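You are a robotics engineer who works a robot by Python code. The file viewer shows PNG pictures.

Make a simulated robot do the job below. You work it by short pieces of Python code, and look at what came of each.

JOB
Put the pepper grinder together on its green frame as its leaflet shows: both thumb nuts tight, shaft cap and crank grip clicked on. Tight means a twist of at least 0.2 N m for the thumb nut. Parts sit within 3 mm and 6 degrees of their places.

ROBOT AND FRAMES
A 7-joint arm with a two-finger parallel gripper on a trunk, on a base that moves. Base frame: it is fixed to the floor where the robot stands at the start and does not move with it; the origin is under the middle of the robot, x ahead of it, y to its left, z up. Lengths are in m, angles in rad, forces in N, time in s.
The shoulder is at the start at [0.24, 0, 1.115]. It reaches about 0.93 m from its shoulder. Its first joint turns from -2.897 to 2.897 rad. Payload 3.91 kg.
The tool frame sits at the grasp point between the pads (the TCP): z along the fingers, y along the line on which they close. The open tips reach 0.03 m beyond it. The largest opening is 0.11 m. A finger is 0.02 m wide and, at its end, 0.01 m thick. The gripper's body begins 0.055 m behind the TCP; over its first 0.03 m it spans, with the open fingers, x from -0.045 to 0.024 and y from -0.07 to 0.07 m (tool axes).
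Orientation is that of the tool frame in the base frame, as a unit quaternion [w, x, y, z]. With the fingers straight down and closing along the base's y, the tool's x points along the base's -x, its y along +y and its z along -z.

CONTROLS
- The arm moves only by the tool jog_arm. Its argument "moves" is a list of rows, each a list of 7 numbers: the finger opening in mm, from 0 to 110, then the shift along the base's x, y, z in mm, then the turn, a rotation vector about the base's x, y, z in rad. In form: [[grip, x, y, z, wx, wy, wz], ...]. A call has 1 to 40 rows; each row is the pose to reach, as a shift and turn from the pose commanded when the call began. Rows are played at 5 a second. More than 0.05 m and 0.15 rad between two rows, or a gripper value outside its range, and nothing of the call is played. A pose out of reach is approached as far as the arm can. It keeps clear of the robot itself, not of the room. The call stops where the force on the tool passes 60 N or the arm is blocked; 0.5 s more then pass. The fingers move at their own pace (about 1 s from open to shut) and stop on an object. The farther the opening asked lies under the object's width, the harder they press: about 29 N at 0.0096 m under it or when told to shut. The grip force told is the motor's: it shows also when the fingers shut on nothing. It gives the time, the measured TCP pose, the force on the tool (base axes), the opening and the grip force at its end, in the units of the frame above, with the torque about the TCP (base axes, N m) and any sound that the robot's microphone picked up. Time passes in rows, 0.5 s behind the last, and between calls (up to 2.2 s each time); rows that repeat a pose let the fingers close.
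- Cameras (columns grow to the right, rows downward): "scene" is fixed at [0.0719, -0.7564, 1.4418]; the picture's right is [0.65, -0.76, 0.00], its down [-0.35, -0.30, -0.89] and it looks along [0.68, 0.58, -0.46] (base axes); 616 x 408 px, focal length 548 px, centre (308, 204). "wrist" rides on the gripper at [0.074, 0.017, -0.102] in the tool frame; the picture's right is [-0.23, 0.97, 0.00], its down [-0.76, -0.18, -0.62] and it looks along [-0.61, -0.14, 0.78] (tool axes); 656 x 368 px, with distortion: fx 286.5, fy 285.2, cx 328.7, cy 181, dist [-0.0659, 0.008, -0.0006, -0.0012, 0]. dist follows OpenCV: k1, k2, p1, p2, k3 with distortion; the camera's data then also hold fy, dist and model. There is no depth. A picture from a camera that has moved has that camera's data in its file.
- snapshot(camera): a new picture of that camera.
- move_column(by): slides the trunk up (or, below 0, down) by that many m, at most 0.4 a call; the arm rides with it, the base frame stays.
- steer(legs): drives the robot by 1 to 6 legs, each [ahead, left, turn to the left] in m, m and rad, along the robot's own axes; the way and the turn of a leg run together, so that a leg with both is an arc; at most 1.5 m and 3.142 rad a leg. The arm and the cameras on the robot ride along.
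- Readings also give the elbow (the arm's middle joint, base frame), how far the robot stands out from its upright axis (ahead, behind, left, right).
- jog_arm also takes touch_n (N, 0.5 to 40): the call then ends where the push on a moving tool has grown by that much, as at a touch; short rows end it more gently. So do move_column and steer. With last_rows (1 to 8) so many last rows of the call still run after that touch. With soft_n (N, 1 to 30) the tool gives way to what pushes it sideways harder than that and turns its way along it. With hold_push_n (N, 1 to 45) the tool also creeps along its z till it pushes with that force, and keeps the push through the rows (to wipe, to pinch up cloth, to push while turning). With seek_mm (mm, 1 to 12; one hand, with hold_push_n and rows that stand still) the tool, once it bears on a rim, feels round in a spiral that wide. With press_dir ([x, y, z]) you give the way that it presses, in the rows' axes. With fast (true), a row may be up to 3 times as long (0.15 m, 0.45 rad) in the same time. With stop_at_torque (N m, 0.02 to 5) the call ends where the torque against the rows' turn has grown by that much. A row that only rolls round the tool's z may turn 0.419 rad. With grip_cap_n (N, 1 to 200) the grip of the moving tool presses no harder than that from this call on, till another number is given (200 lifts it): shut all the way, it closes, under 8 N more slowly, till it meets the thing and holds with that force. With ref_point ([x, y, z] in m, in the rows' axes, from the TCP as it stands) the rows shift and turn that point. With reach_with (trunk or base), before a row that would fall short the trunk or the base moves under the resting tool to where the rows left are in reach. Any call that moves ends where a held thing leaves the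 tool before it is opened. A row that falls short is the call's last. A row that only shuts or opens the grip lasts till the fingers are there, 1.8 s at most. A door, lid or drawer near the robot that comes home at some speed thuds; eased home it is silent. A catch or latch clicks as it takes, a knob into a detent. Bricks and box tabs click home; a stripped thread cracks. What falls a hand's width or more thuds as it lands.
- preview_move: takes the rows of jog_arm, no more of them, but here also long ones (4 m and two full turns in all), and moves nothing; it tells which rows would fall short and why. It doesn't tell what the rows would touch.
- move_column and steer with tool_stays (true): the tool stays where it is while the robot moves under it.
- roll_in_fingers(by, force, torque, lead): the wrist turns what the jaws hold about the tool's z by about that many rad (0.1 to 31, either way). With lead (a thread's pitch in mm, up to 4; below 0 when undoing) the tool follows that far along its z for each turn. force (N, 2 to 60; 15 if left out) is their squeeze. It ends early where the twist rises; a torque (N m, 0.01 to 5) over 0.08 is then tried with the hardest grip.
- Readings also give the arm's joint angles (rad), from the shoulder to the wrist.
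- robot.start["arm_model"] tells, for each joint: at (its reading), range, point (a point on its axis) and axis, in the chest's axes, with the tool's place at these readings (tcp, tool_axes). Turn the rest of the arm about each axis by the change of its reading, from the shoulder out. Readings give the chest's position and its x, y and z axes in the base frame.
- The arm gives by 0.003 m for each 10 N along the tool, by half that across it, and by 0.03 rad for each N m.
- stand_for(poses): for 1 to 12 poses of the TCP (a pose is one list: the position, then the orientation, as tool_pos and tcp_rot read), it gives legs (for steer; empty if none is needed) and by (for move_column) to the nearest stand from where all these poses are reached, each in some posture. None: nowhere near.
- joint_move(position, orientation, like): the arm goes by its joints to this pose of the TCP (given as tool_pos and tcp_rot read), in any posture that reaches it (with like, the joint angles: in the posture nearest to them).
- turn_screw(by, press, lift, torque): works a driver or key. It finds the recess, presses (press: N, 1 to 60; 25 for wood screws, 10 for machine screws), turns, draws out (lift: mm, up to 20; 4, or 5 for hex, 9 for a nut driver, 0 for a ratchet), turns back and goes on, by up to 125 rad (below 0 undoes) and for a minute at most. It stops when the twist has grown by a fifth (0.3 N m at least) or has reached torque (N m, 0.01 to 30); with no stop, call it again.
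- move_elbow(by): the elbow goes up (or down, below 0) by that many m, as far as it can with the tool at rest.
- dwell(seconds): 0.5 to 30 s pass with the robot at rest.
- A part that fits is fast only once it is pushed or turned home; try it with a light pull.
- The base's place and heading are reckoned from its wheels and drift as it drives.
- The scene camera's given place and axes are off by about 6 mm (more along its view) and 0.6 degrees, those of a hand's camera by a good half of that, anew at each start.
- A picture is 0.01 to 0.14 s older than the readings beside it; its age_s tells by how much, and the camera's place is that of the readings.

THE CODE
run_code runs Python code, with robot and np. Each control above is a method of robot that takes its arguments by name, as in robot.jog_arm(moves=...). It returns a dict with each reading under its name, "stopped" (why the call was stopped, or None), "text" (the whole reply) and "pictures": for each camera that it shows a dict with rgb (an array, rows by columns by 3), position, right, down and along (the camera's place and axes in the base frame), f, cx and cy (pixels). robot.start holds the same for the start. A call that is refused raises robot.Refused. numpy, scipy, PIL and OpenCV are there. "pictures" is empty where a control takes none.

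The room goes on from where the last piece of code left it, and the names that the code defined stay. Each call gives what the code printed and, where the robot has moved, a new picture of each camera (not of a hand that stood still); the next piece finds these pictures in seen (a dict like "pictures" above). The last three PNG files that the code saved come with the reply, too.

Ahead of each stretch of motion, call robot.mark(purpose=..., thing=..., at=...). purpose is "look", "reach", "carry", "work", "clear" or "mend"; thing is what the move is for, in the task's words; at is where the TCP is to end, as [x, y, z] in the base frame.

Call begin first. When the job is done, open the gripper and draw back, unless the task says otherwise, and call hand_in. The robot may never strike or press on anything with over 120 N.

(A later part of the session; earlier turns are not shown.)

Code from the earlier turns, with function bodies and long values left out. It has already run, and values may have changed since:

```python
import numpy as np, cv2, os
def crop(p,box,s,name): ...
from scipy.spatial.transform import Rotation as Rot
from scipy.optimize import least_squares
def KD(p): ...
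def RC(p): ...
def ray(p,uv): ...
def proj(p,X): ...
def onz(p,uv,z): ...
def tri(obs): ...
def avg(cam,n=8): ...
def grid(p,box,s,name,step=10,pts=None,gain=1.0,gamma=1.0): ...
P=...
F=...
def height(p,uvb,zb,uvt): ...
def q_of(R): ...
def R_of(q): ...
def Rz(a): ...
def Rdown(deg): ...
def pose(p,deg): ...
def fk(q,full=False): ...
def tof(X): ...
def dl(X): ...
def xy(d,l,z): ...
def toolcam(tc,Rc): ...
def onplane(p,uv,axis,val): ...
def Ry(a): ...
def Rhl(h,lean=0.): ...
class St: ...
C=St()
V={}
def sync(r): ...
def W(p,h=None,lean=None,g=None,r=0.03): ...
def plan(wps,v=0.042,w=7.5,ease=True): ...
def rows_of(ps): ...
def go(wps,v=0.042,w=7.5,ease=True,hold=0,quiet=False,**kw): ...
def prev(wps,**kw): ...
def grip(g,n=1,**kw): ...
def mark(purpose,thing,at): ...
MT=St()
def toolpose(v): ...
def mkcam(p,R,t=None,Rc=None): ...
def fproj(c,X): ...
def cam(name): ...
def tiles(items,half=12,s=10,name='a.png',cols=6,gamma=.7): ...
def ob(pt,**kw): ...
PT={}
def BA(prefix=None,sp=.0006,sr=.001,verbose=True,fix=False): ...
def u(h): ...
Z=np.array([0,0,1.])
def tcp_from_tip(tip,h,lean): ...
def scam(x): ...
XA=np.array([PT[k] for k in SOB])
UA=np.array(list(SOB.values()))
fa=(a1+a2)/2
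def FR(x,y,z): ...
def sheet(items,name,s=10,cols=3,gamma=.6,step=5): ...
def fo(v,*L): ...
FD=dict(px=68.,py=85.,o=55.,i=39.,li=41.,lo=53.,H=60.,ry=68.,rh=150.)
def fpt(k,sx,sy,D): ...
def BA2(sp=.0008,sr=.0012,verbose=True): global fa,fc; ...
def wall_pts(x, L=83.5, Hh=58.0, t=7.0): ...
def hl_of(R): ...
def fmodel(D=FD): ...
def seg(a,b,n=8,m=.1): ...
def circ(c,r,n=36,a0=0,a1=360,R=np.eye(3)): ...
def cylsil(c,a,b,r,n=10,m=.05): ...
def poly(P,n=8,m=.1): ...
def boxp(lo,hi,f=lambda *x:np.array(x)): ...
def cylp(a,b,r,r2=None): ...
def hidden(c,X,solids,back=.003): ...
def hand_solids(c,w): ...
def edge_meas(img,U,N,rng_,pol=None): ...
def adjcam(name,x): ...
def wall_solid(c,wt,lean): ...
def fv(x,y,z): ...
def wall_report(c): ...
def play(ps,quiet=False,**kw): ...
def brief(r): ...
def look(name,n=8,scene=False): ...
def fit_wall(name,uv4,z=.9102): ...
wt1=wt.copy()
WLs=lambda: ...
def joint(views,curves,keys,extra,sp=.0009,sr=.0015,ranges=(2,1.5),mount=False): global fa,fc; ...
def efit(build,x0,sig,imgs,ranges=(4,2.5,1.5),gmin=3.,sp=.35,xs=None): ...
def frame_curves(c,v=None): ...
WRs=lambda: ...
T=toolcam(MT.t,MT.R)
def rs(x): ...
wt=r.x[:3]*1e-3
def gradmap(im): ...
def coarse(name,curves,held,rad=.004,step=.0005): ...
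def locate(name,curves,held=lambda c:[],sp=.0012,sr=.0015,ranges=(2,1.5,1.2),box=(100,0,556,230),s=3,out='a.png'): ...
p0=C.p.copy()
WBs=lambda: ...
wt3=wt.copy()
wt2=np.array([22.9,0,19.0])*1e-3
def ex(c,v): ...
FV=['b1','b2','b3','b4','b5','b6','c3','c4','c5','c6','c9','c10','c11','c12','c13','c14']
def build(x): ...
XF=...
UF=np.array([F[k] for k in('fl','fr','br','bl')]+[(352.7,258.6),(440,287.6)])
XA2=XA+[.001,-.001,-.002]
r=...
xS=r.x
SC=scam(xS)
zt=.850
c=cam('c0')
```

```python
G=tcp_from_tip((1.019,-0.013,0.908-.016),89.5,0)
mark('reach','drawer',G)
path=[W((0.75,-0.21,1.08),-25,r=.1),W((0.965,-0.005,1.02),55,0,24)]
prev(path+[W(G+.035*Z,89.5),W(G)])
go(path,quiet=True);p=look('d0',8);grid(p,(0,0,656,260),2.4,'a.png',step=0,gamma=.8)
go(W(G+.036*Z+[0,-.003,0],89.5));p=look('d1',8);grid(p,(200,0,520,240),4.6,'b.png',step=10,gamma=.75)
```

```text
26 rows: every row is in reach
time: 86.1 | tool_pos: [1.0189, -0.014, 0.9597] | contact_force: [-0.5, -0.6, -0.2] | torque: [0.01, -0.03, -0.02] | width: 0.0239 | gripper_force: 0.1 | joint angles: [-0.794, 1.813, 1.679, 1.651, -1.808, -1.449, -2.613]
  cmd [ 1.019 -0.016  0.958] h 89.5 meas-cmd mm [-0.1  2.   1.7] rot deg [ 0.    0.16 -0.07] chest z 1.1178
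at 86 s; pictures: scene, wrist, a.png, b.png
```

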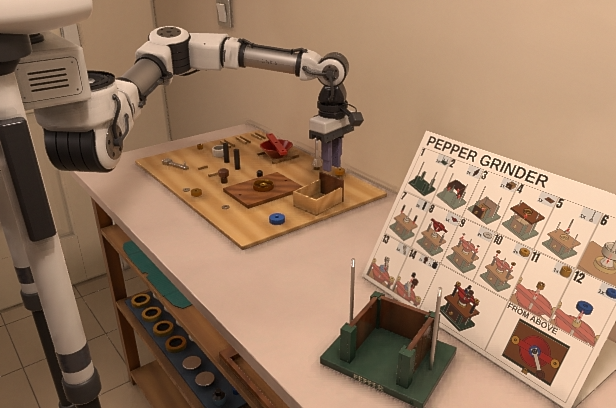

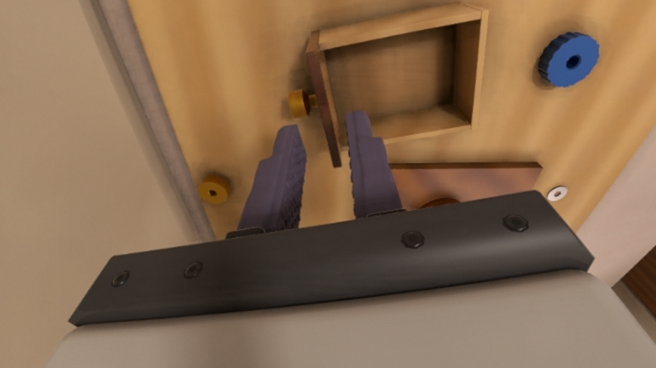

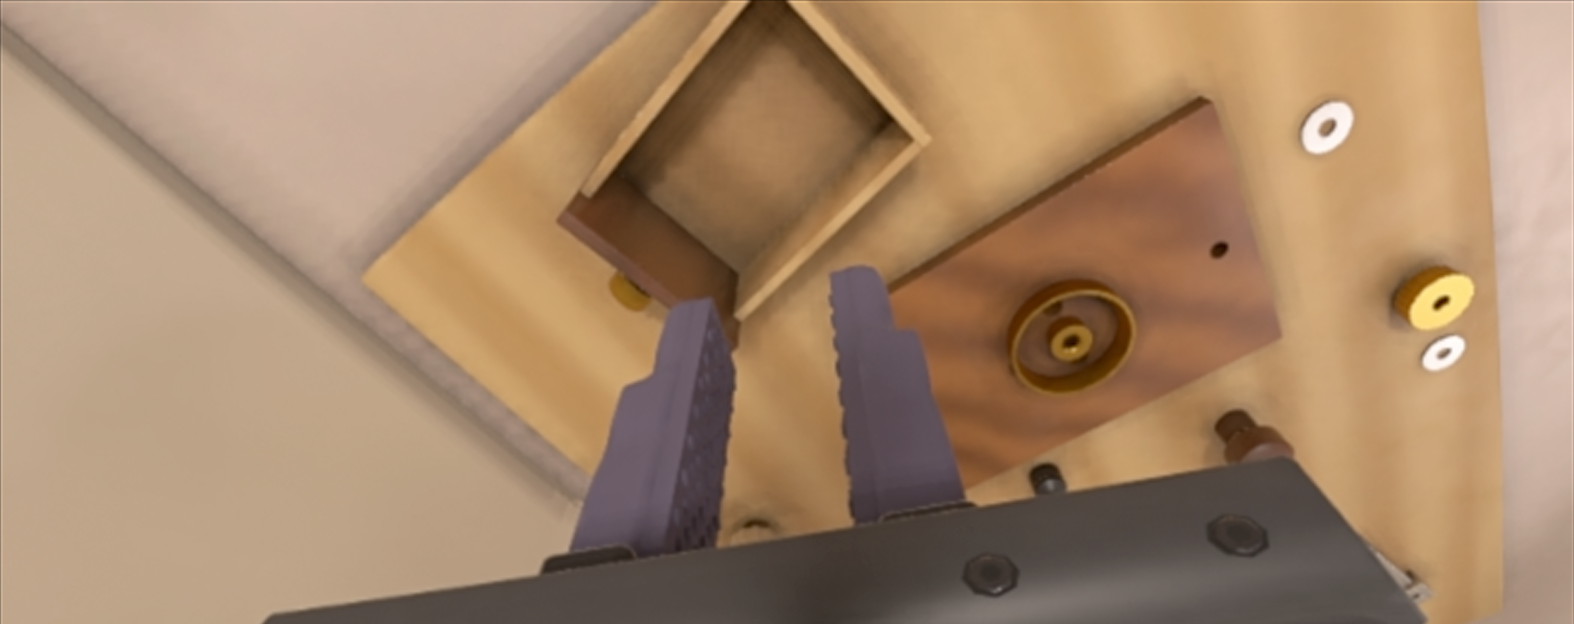

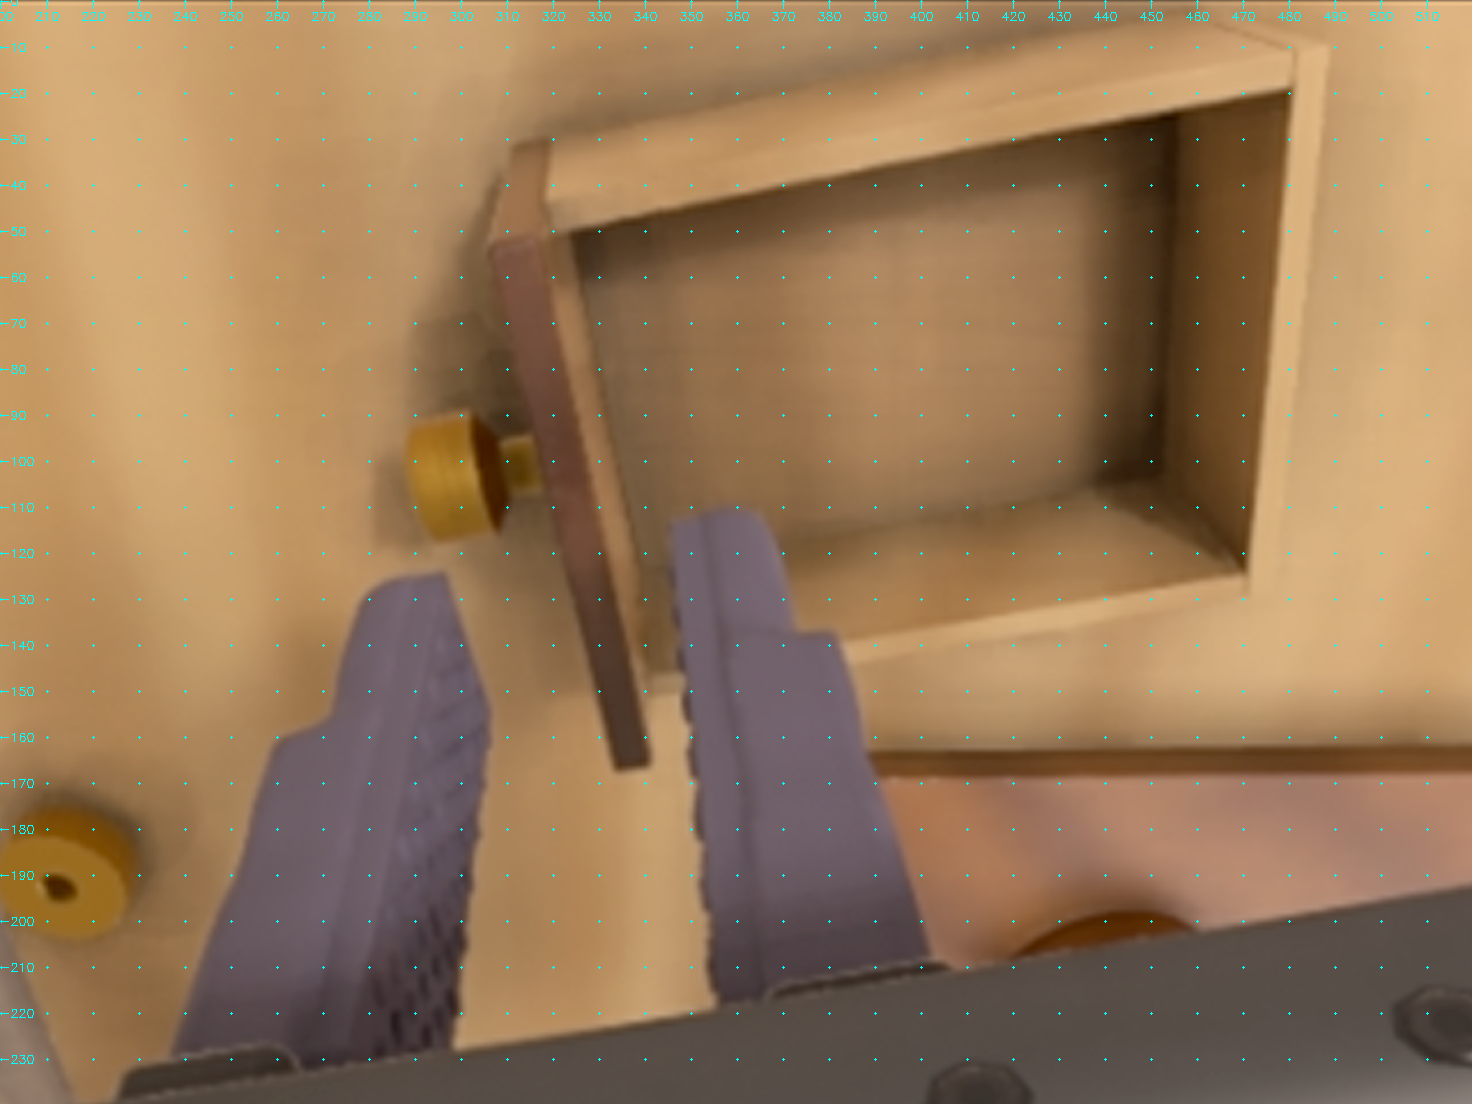

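```python
tiles([('c0',(134,73)),('d0',(601,147)),('c0',(221,168)),('d0',(553,53)),('d1',(557,193)),('c0',(154,107)),('d0',(600,126)),('c0',(493,68)),('d1',(212,192)),('d0',(508,104)),('d0',(446,142)),('d0',(233,91)),('d0',(386,58)),('d1',(486,11)),('d1',(476,128)),('d0',(152,116)),('c0',(531,181)),('d1',(540,167)),('d0',(506,42)),('d0',(533,140)),('d1',(312,52)),('d1',(337,166)),('d0',(247,81)),('d0',(308,131))],gamma=.9)
```

```text
at 86 s; pictures: a.png
```

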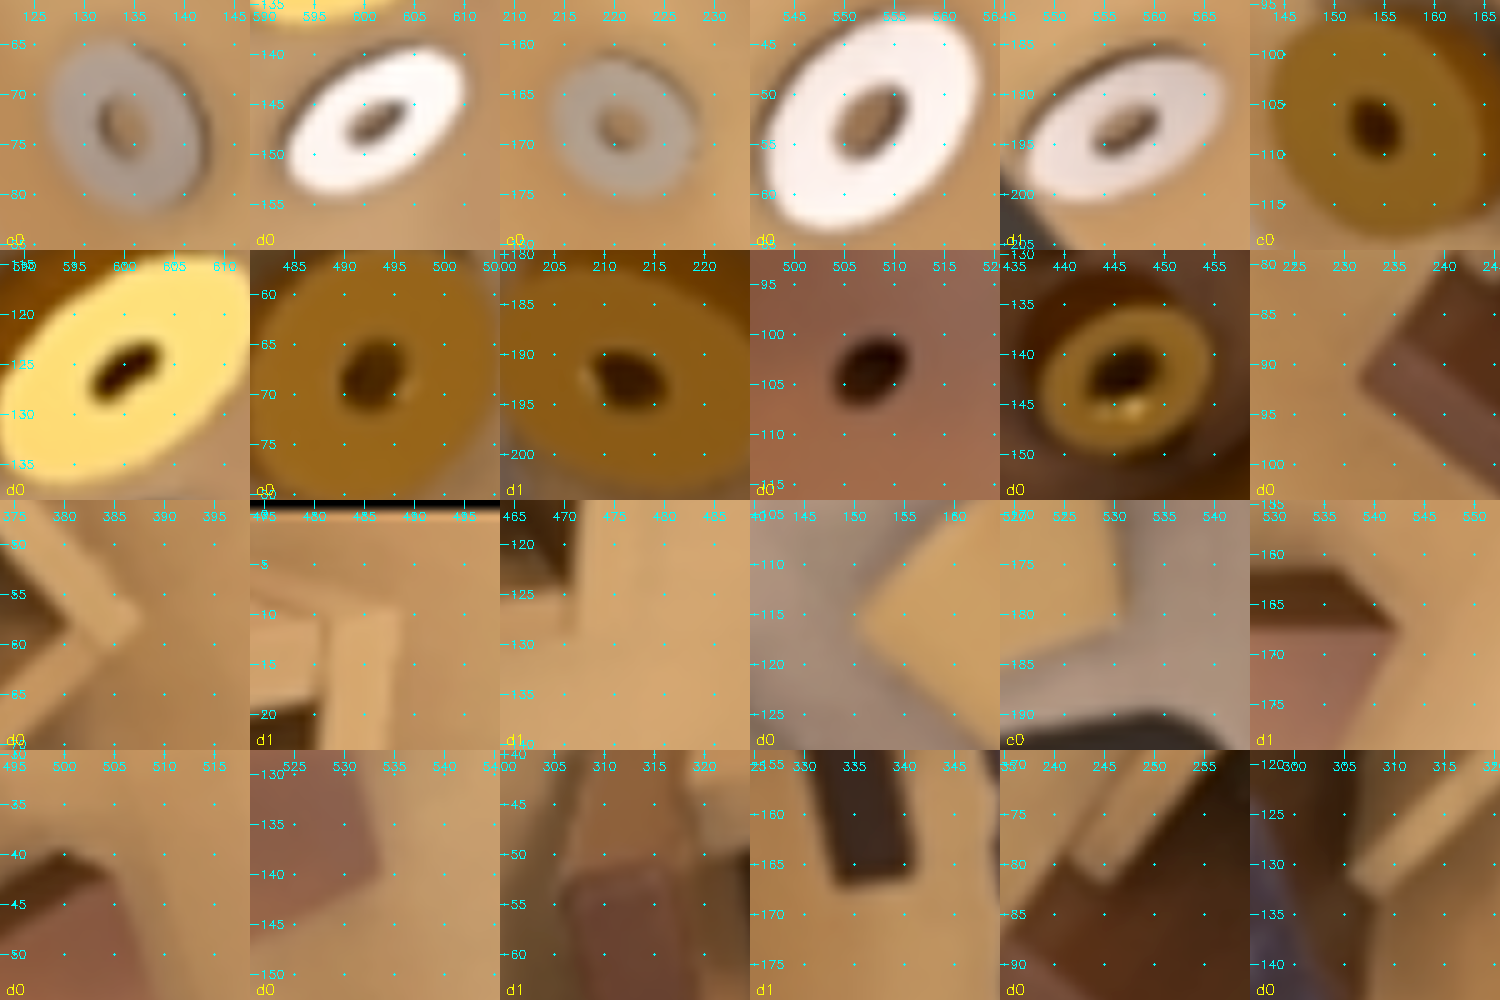

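```python
ob('B.wa1',c0=(134.1,73.3),d0=(601.1,146.7));ob('B.wa2',c0=(220.8,168.4),d0=(552.7,53.0),d1=(557.1,193.5));ob('B.nut1',c0=(154.1,107.4),d0=(600.2,125.7));ob('B.nut2',c0=(492.9,68.2),d1=(212.3,192.6))
ob('B.deckh',c0=(244.1,139.6),d0=(507.6,104));ob('B.boss',c0=(292.4,117.9),d0=(446.1,142.5));ob('B.drf',d0=(231.4,91.8),d1=(306,52.3));ob('B.drb',d0=(380.8,58.3),d1=(470.8,124.3));ob('B.drs',d0=(245,82),d1=(319.6,51.2))
ob('B.tray',d0=(150,116),c0=(531,181.5));ob('B.dc1',d1=(542.6,167.5),d0=(505.2,42));ob('B.dc2',d0=(533.8,140.2),c0=(208,99.2))
mt0=(MT.t.copy(),MT.R.copy())
_=BA('B.',sp=.0008,fix=True)
c=cam('d1');zd=PT['B.drf'][2];zs=(PT['B.drb'][2]+PT['B.drs'][2])/2
Q=np.array([onz(c,uv,zd) for uv in[(306,52.3),(317.3,50.2),(341.3,166.3),(333.2,167.7)]]);print(Q,Q.mean(0),np.linalg.norm(Q[0]-Q[1]),np.linalg.norm(Q[0]-Q[3]));e=Q[2]+Q[3]-Q[0]-Q[1];print(np.degrees(np.arctan2(e[1],e[0])))
Q2=np.array([onz(c,uv,zs) for uv in[(319.6,51.2),(480,19),(470.8,124.3),(488.6,9.8),(341,146.5)]]);print(Q2)
```

```text
mount [ 0.0717  0.0186 -0.1015] rot deg [0. 0. 0.] sd [3. 3. 3.] [0.4011 0.4011 0.4011] fg [-0.3481  0.7284  0.1596] rms 0.1458817294654419 frms 0.35875806630975315
c0 [ 0.49  0.45 -0.63] [ 0.02 -0.   -0.01]
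d0 [ 0.17 -1.19  0.13] [-0.03 -0.03  0.04]
d1 [-0.7   0.55  0.48] [ 0.02  0.03 -0.03]
B.wa1 [0.8183 0.2944 0.8534] sd [0.9 1.4 1.5]
B.wa2 [0.8172 0.146  0.8533] sd [0.9 0.8 1.3]
B.nut1 [0.8146 0.2492 0.8655] sd [0.9 1.2 1.4]
B.nut2 [1.1414 0.0554 0.8648] sd [0.9 0.6 1.3]
B.deckh [0.8728 0.1552 0.8613] sd [0.7 0.9 1.3]
B.boss [0.939  0.1404 0.8698] sd [0.6 0.8 1.3]
B.drf [ 1.0188 -0.0502  0.9078] sd [0.7 0.7 1.6]
B.drb [0.9269 0.022  0.8912] sd [0.6 0.7 1.3]
B.drs [ 1.0132 -0.0456  0.8916] sd [0.7 0.7 1.7]
B.tray [ 1.1273 -0.1021  0.8516] sd [1.  0.9 1.5]
B.dc1 [0.8459 0.1003 0.8607] sd [0.8 0.9 1.5]
B.dc2 [0.8726 0.2156 0.8618] sd [0.7 1.1 1.4]
big []
[[ 1.0188 -0.0503  0.9078]
 [ 1.0129 -0.0499  0.9078]
 [ 1.0163  0.0238  0.9078]
 [ 1.0217  0.0236  0.9078]] [ 1.0174 -0.0132  0.9078] 0.0058468353665253135 0.07396924563691443
87.59453328090295
[[ 1.0133 -0.0454  0.8914]
 [ 0.9252 -0.0427  0.8914]
 [ 0.927   0.0217  0.8914]
 [ 0.9209 -0.0464  0.8914]
 [ 1.0148  0.0188  0.8914]]
at 86 s; pictures: none, as the robot has not moved
```

```python
X,e=tri([(cam('c0'),np.array((441,177.5))),(cam('d1'),np.array((298.5,103.)))]);print('knob',X,e)
zt_=max(0.8925,X[2]+.009+.003);print(zt_)
G=tcp_from_tip((1.0174,-0.0132,zt_),88.1,0);Gc=C.p+(G-c['tp']);print(G-c['tp'],hl_of(c['tR']))
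assert zt_<.897
mark('reach','drawer',Gc)
go([W(Gc+.022*Z,88.1,r=.005,g=20),W(Gc)],v=.015,quiet=True)
grip(0,2)
p=look('d2',8)
mark('carry','drawer',FR(-53,0,73))
go([W(Gc+.03*Z,r=.01),W(Gc+.10*Z-.03*u(0))],v=.03)
p=look('d3',8,True)
sheet([('d2',(260,0,560,200)),('d3',(260,0,560,200))],'a.png',cols=1,s=4,step=20,gamma=.8)
```

```text
knob [ 1.036  -0.0141  0.8802] [array([ 0.2, -0.1]), array([ 0.3, -0. ])]
0.8925
[-0.0007 -0.0001 -0.0368] (np.float64(89.37538211918093), np.float64(0.06189357192579568), np.float64(0.1404659775140432))
time: 88.5 | tool_pos: [1.0188, -0.0127, 0.9214] | contact_force: [0.2, 1.3, -0.7] | mean force: [-0.41, 0.2, -0.18] | torque: [0.01, -0.04, 0.0] | width: 0.005 | gripper_force: 28.7 | joint angles: [-0.789, 1.761, 1.733, 1.663, -1.751, -1.395, -2.608]
  cmd [ 1.0183 -0.0161  0.9212] h 88.1 meas-cmd mm [0.5 3.4 0.2] rot deg [-0.08  0.24  0.28] chest z 1.1205
time: 90.2 | tool_pos: [0.9892, -0.0141, 1.0226] | contact_force: [-0.2, -0.2, -1.5] | torque: [-0.03, -0.05, -0.01] | width: 0.005 | gripper_force: 29.3 | joint angles: [-0.848, 1.902, 1.574, 1.731, -1.901, -1.517, -2.637]
  cmd [ 0.9883 -0.0161  1.0212] h 88.1 meas-cmd mm [0.9 2.  1.4] rot deg [-0.08  0.24  0.28] chest z 1.1181
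at 90 s; pictures: scene, wrist, a.png
```

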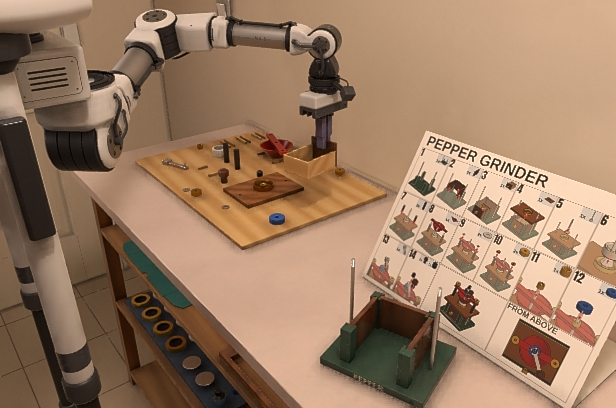

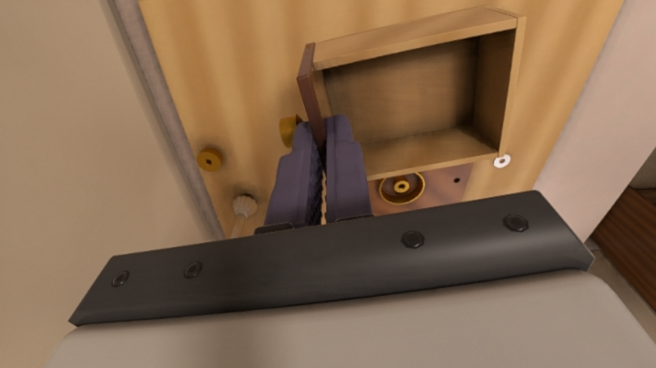

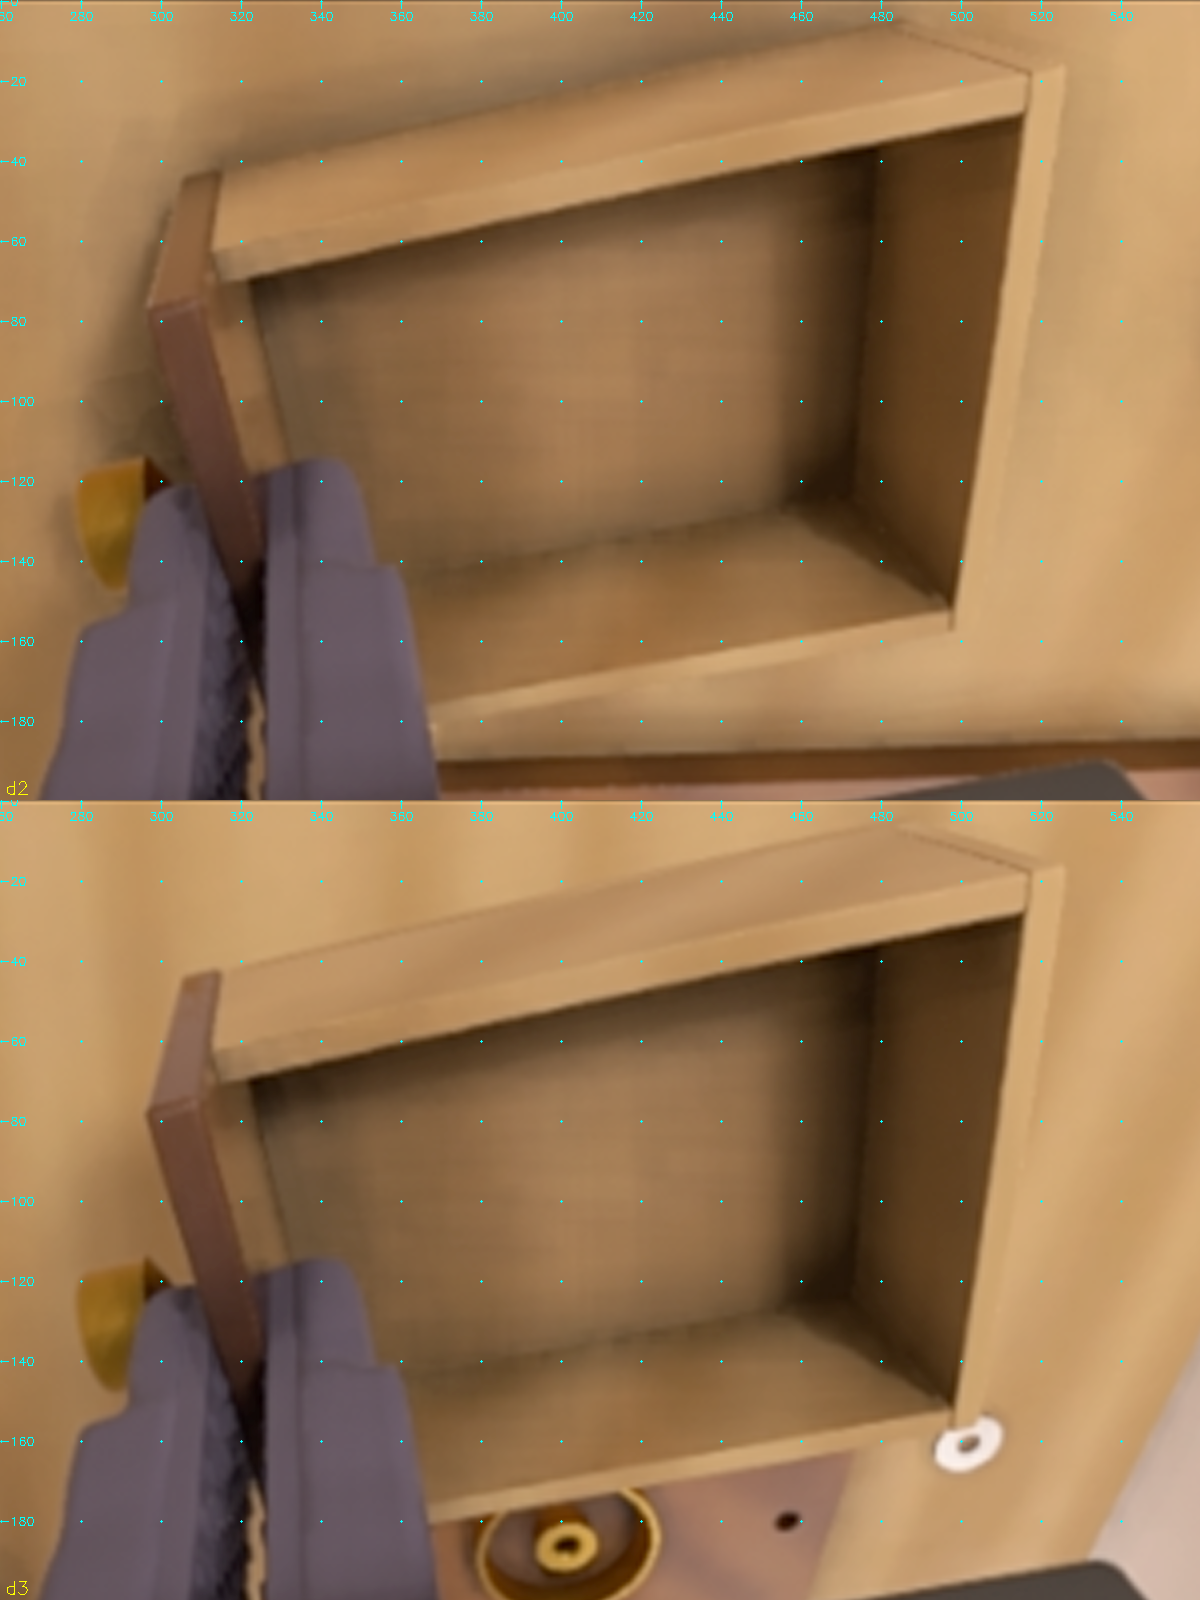

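```python
U=np.array([(296.3,77),(310,74),(305.7,44),(314.8,42.2),(312.8,71.2),(515.8,28),(497.3,151.8),(525.7,16.3)])
DP=np.array([(37,-2.7,0),(37,2.7,0),(37,-2.7,57),(37,2.7,57),(32.2,2.7,16.4),(32.2,90.8,16.4),(-32.2,90.8,16.4),(36,95,16.4)])
def rs(x): return np.r_[(fproj(T,(x[:3]+Rot.from_rotvec(x[3:6]).apply(DP))*1e-3)-U).ravel()/.5,(x[:3]-[0,0,14])/[1.5,.5,1.],x[3:]/.01]
r=least_squares(rs,[0,0,14,0,0,0]);print(r.x,np.degrees(r.x[3:]),r.fun.round(1));xd=r.x
def dr(c,p): return c['tp']+(xd[:3]+Rot.from_rotvec(xd[3:]).apply(np.array(p,float)))@c['tR'].T*1e-3
def dr_solid(c): return [dr(c,boxp((-38,-4,-1),(38,4,58))),dr(c,boxp((-37.5,0,15),(37.5,97,58))),dr(c,boxp((-10,-26,18),(10,0,38)))]
def dr_report(c):
    B=[tof(dr(c,p)) for p in((0,-2.7,57),(0,95,57))];print('front',B[0].round(2),'back',B[1].round(2));return B
hb=np.degrees(fa)-90
path=[W((0.80,-0.08,1.085),45,r=.1),W(FR(-125,130,225),-55,r=.08),W(FR(-150,-2.5,160),hb)]
prev(path+[W(FR(-160,-2.5,74)),W(FR(-53,-2.5,74))])
go(path);p=look('d4',8,True)
WW=lambda:[WLs(),WRs(),WBs()]
c=locate('d4',frame_curves,lambda c:dr_solid(c)+WW(),box=(200,0,656,230));B=dr_report(c)
```

```text
[ 0.6451  0.3535 13.1387  0.0025 -0.0017 -0.0065] [ 0.1412 -0.0991 -0.3747] [-0.1 -0.5 -1.4 -0.8 -0.6 -0.6 -0.1 -1.8  2.5  2.5 -2.1  0.2  1.3  0.5  0.5  0.3  0.4  0.7 -0.9  0.2 -0.2 -0.7]
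29 rows: every row is in reach
time: 95.7 | tool_pos: [0.4955, -0.4423, 1.0117] | contact_force: [0.5, -0.2, -0.7] | torque: [0.01, 0.06, 0.0] | width: 0.005 | gripper_force: 28.9 | joint angles: [0.583, 1.78, 1.541, 1.513, -1.78, -1.616, -0.88]
  cmd [ 0.4958 -0.4442  1.0117] h -82.88 meas-cmd mm [-0.3  1.9  0. ] rot deg [ 0.25 -0.07  0.01] chest z 1.1184
efit n [44] med [0.16]
d4 adj mm [-1.03  1.12 -0.58] deg [0.04 0.   0.01] sd [0.35 0.42 0.29] tcp in frame [-150.78    0.06  159.38] hl [-82.89   0.27   0.14] act-cmd [-1.1  2.4 -0.6]
front [-153.1     0.92   89.24] back [-55.4    1.55  89.24]
at 96 s; pictures: scene, wrist, a.png
```

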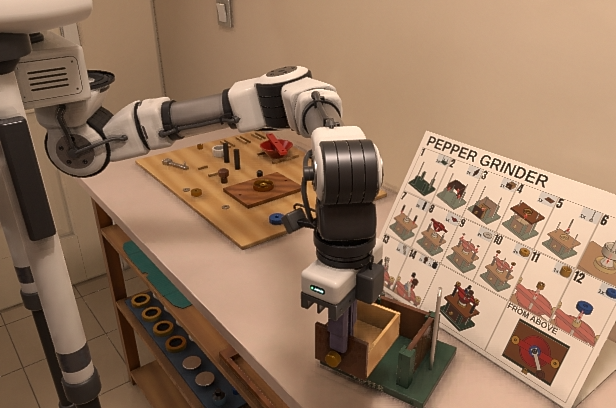

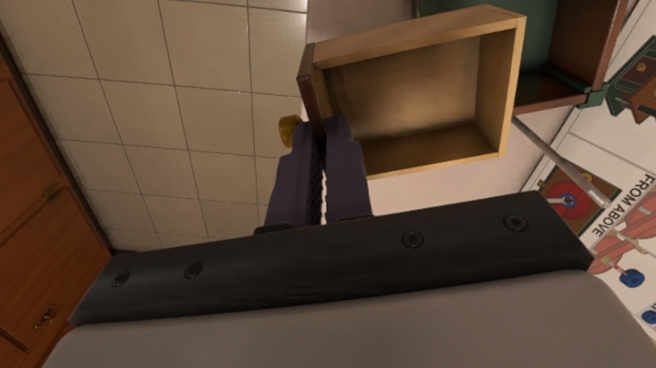

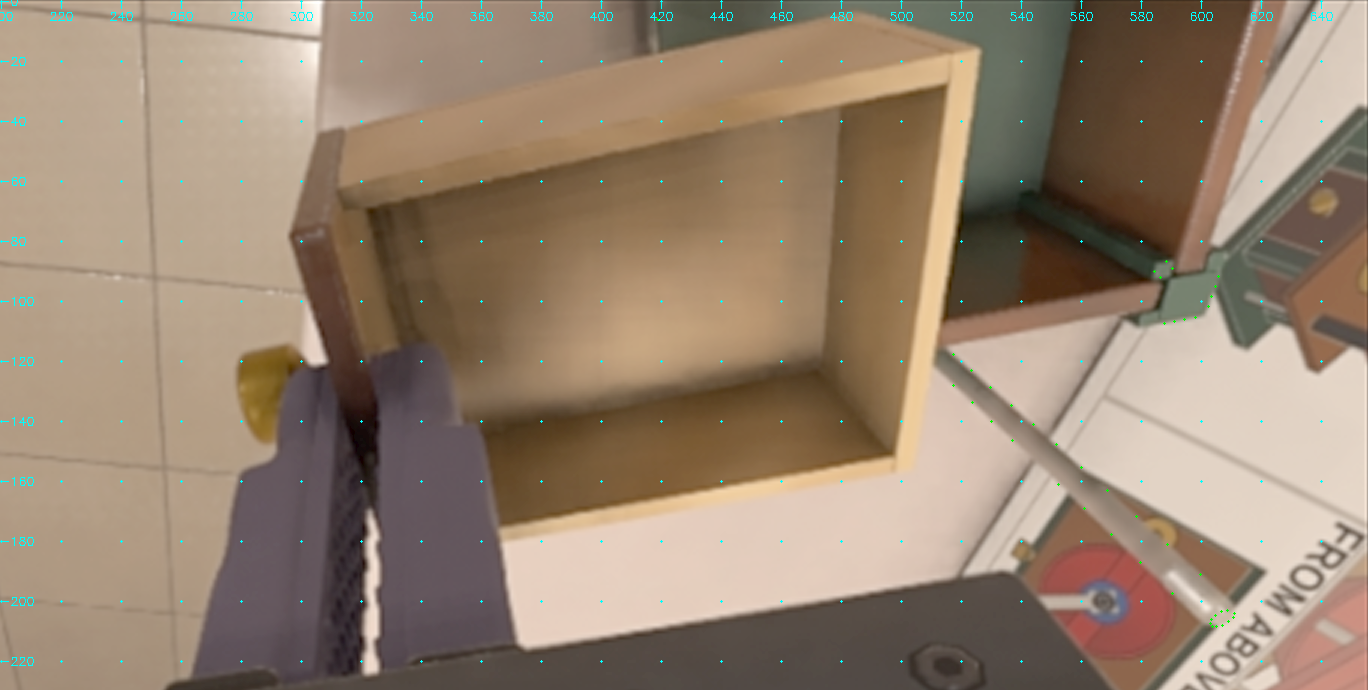

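```python
p0=C.p.copy()
go([W(p0+fv(-8,-1.2,-22),r=.012),W(p0+fv(-8,-1.2,-86))],v=.025);p=look('d5',8,True)
c=locate('d5',frame_curves,lambda c:dr_solid(c)+WW(),box=(300,0,656,230),s=4);B=dr_report(c)
grid(V['d5_s'],(300,290,440,408),7,'b.png',step=20,gamma=.7)
```

```text
time: 97.3 | tool_pos: [0.4877, -0.444, 0.9265] | contact_force: [0.0, 0.5, -0.8] | torque: [-0.02, 0.04, 0.02] | width: 0.005 | gripper_force: 28.9 | joint angles: [0.6, 1.672, 1.641, 1.541, -1.677, -1.508, -0.911]
  cmd [ 0.488  -0.4463  0.9257] h -82.88 meas-cmd mm [-0.3  2.3  0.8] rot deg [ 0.25 -0.07  0.01] chest z 1.1165
efit n [26] med [0.1]
d5 adj mm [-0.96  1.21 -0.78] deg [ 0.04  0.   -0.01] sd [0.2  0.19 0.26] tcp in frame [-160.05   -0.82   73.45] hl [-82.78   0.22   0.12] act-cmd [-2.4  2.6 -0.5]
front [-162.39   -0.03    3.32] back [-64.7    0.77   3.28]
at 97 s; pictures: scene, wrist, a.png, b.png
```

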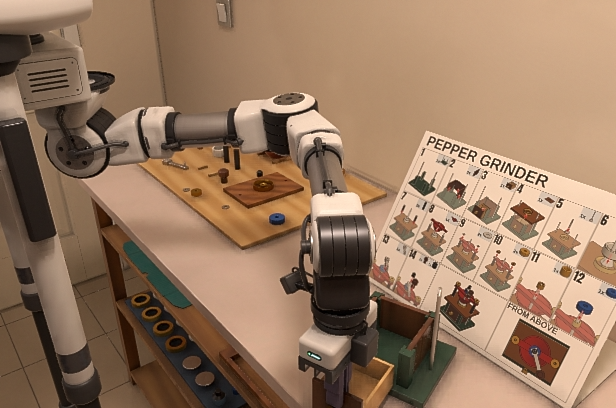

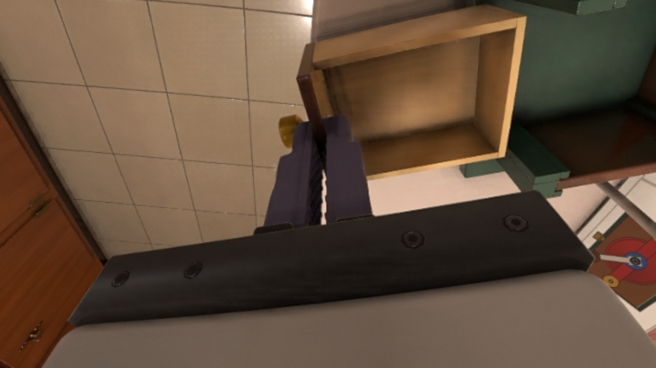

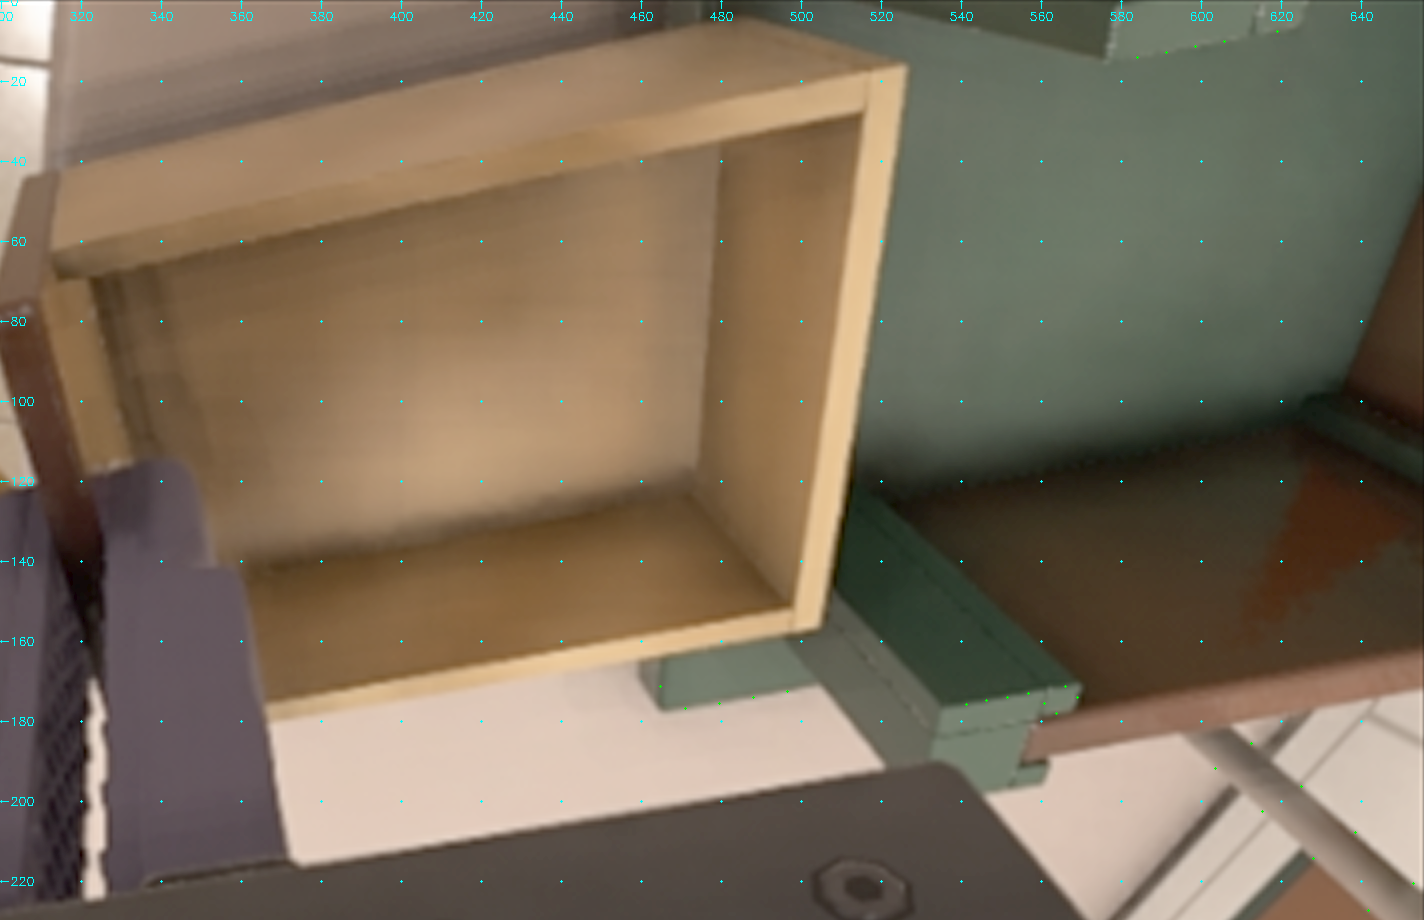

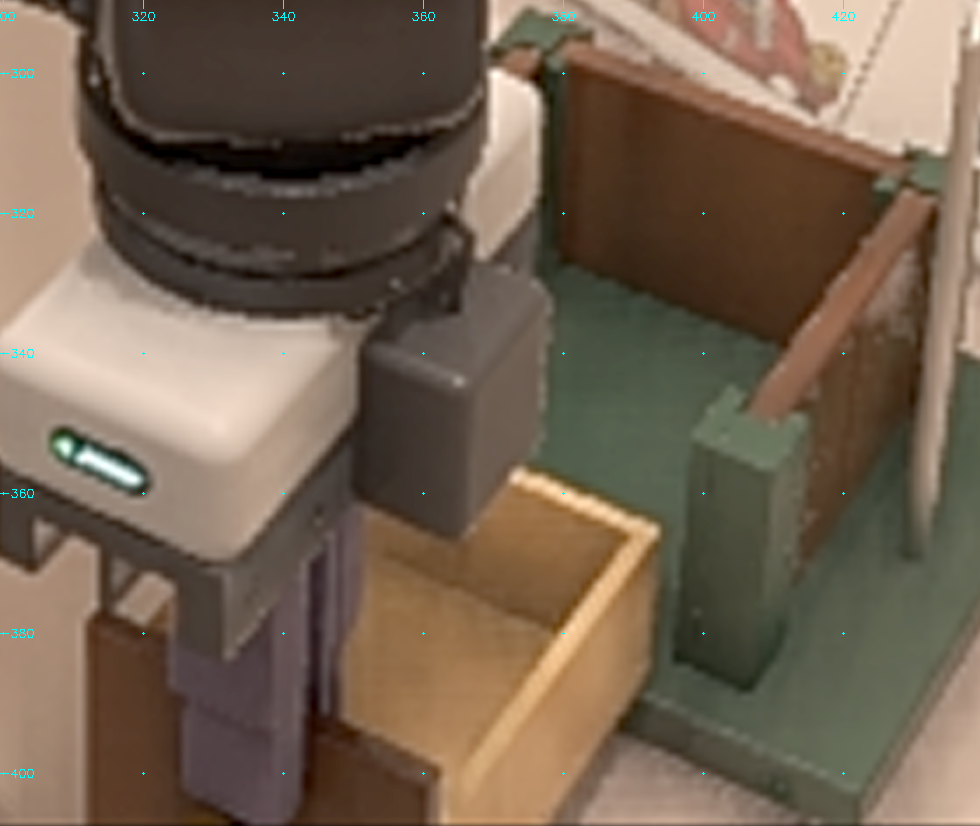

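```python
p0=C.p.copy();mark('work','drawer',p0+fv(106,-.3,-1))
r=go([W(p0+fv(5,-.3,-1),C.h-.3,r=0),W(p0+fv(113,-.3,-1))],v=.005,ease=False,touch_n=4)
p=look('d6',8,True)
c=locate('d6',frame_curves,lambda c:dr_solid(c)+WW(),box=(240,0,620,230),s=4);B=dr_report(c)
grid(V['d6_s'],(300,290,440,408),7,'b.png',step=20,gamma=.7)
```

```text
time: 102.5 | tool_pos: [0.5921, -0.4302, 0.9261] | contact_force: [-2.8, -1.1, -1.3] | torque: [-0.06, 0.11, 0.03] | width: 0.005 | gripper_force: 29.0 | joint angles: [0.396, 1.665, 1.637, 1.567, -1.669, -1.508, -0.726] | stopped in row 23: the force on the tool changed by as much as was asked; the commanded pose now lies on the row's line, as far along as the tool got
  cmd [ 0.5925 -0.4336  0.9247] h -83.18 meas-cmd mm [-0.4  3.4  1.4] rot deg [ 0.15  0.17 -0.09] chest z 1.1183
efit n [20] med [0.18]
d6 adj mm [ 0.6   0.96 -1.55] deg [-0.01  0.03  0.03] sd [0.08 0.08 0.17] tcp in frame [-52.27  -0.26  72.73] hl [-83.27   0.2   -0.18] act-cmd [-0.   3.8 -0.3]
front [-54.97   0.53   2.61] back [42.73  0.5   2.06]
at 103 s; pictures: scene, wrist, a.png, b.png
```

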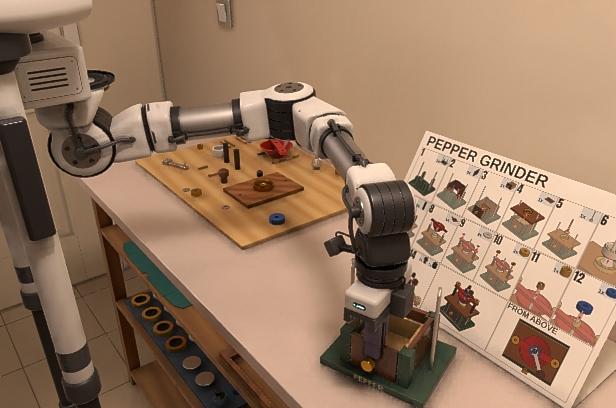

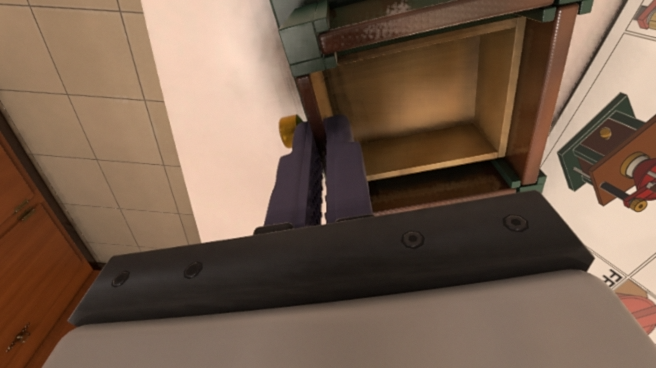

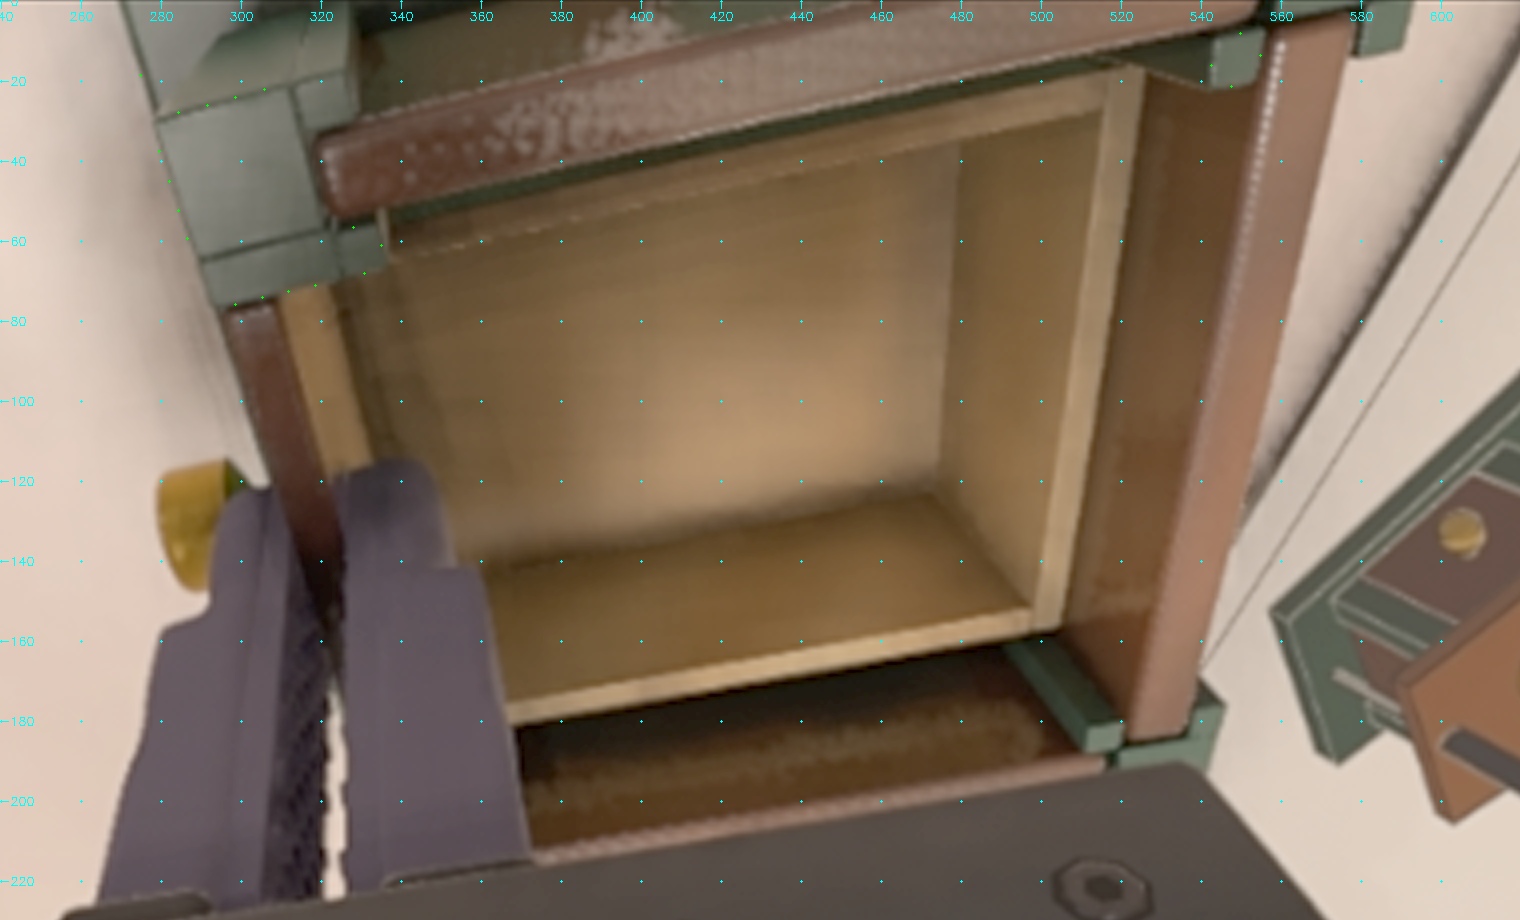

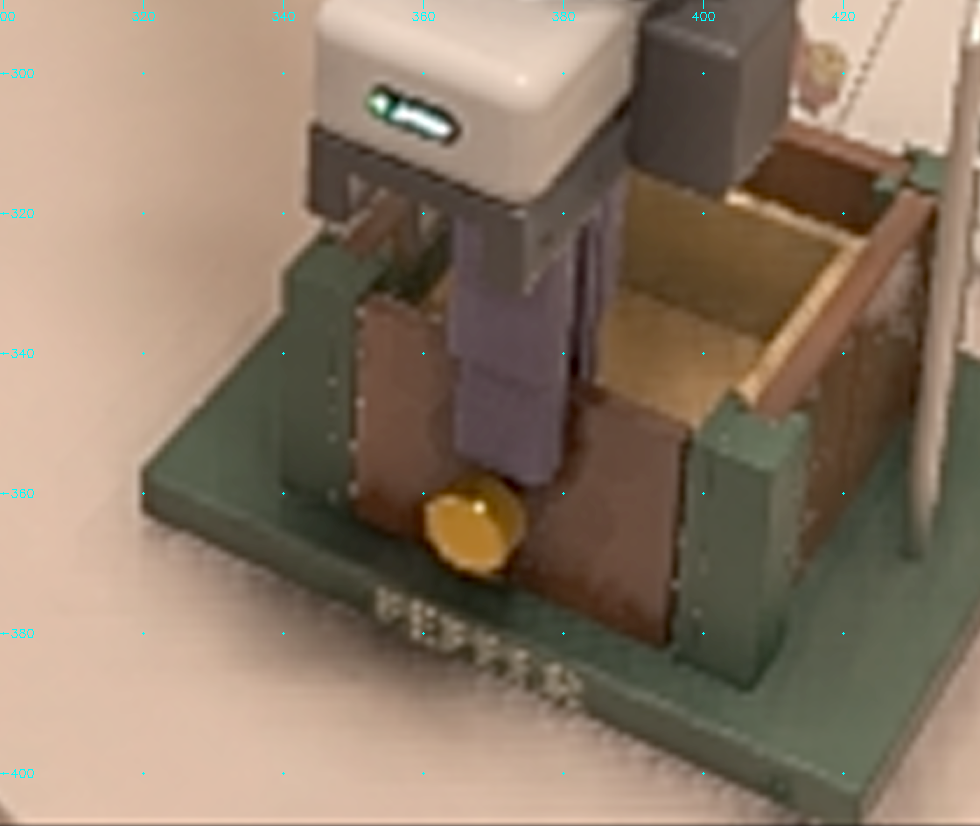

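```python
p0=C.p.copy();mark('carry','drawer',p0+fv(-.8,-.3,-2))
go(W(p0+fv(-.8,-.3,-2)),ease=False,quiet=True)
mark('clear','drawer',p0+fv(-5,0,150))
grip(13,1,quiet=True)
go([W(p0+fv(-.8,0,30),r=.01),W(p0+fv(-5,0,140),g=30)],v=.035,quiet=True)
p=look('d7',8,True)
DRs=lambda:boxp((-56,-37,0),(43,37,58),FR)
c=locate('d7',frame_curves,lambda c:WW()+[DRs()],box=(240,0,620,230),s=3)
G=np.array([.939,.1404,.861+.0315]);mark('reach','top plate',G)
path=[W(FR(-10,150,225),-88,g=60,r=.1),W(G+[-.02,-.05,.10],-100,g=72,r=.05),W(G+[0,-.003,.035],-102.6)]
go(path);p=look('e0',8,True);grid(p,(130,0,560,240),3.6,'b.png',step=20,gamma=.75)
grid(V['e0_s'],(300,250,470,408),5,'c.png',step=20,gamma=.7)
```

```text
efit n [90] med [0.13]
d7 adj mm [-0.66  1.48 -0.32] deg [-0.05 -0.02 -0.05] sd [0.19 0.2  0.24] tcp in frame [-58.18  -1.2  212.64] hl [-83.19   0.04   0.07] act-cmd [-0.8  2.7 -0.4]
time: 110.6 | tool_pos: [0.9391, 0.1407, 0.9291] | contact_force: [-0.3, -0.2, -0.3] | torque: [-0.04, 0.01, -0.02] | width: 0.0773 | gripper_force: 0.1 | joint angles: [-1.274, 1.522, 1.489, 2.023, -1.562, -1.667, 0.82]
  cmd [0.939  0.1374 0.9275] h -102.6 meas-cmd mm [0.1 3.3 1.6] rot deg [0.09 0.07 0.26] chest z 1.1147
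at 111 s; pictures: scene, wrist, a.png, b.png, c.png
```

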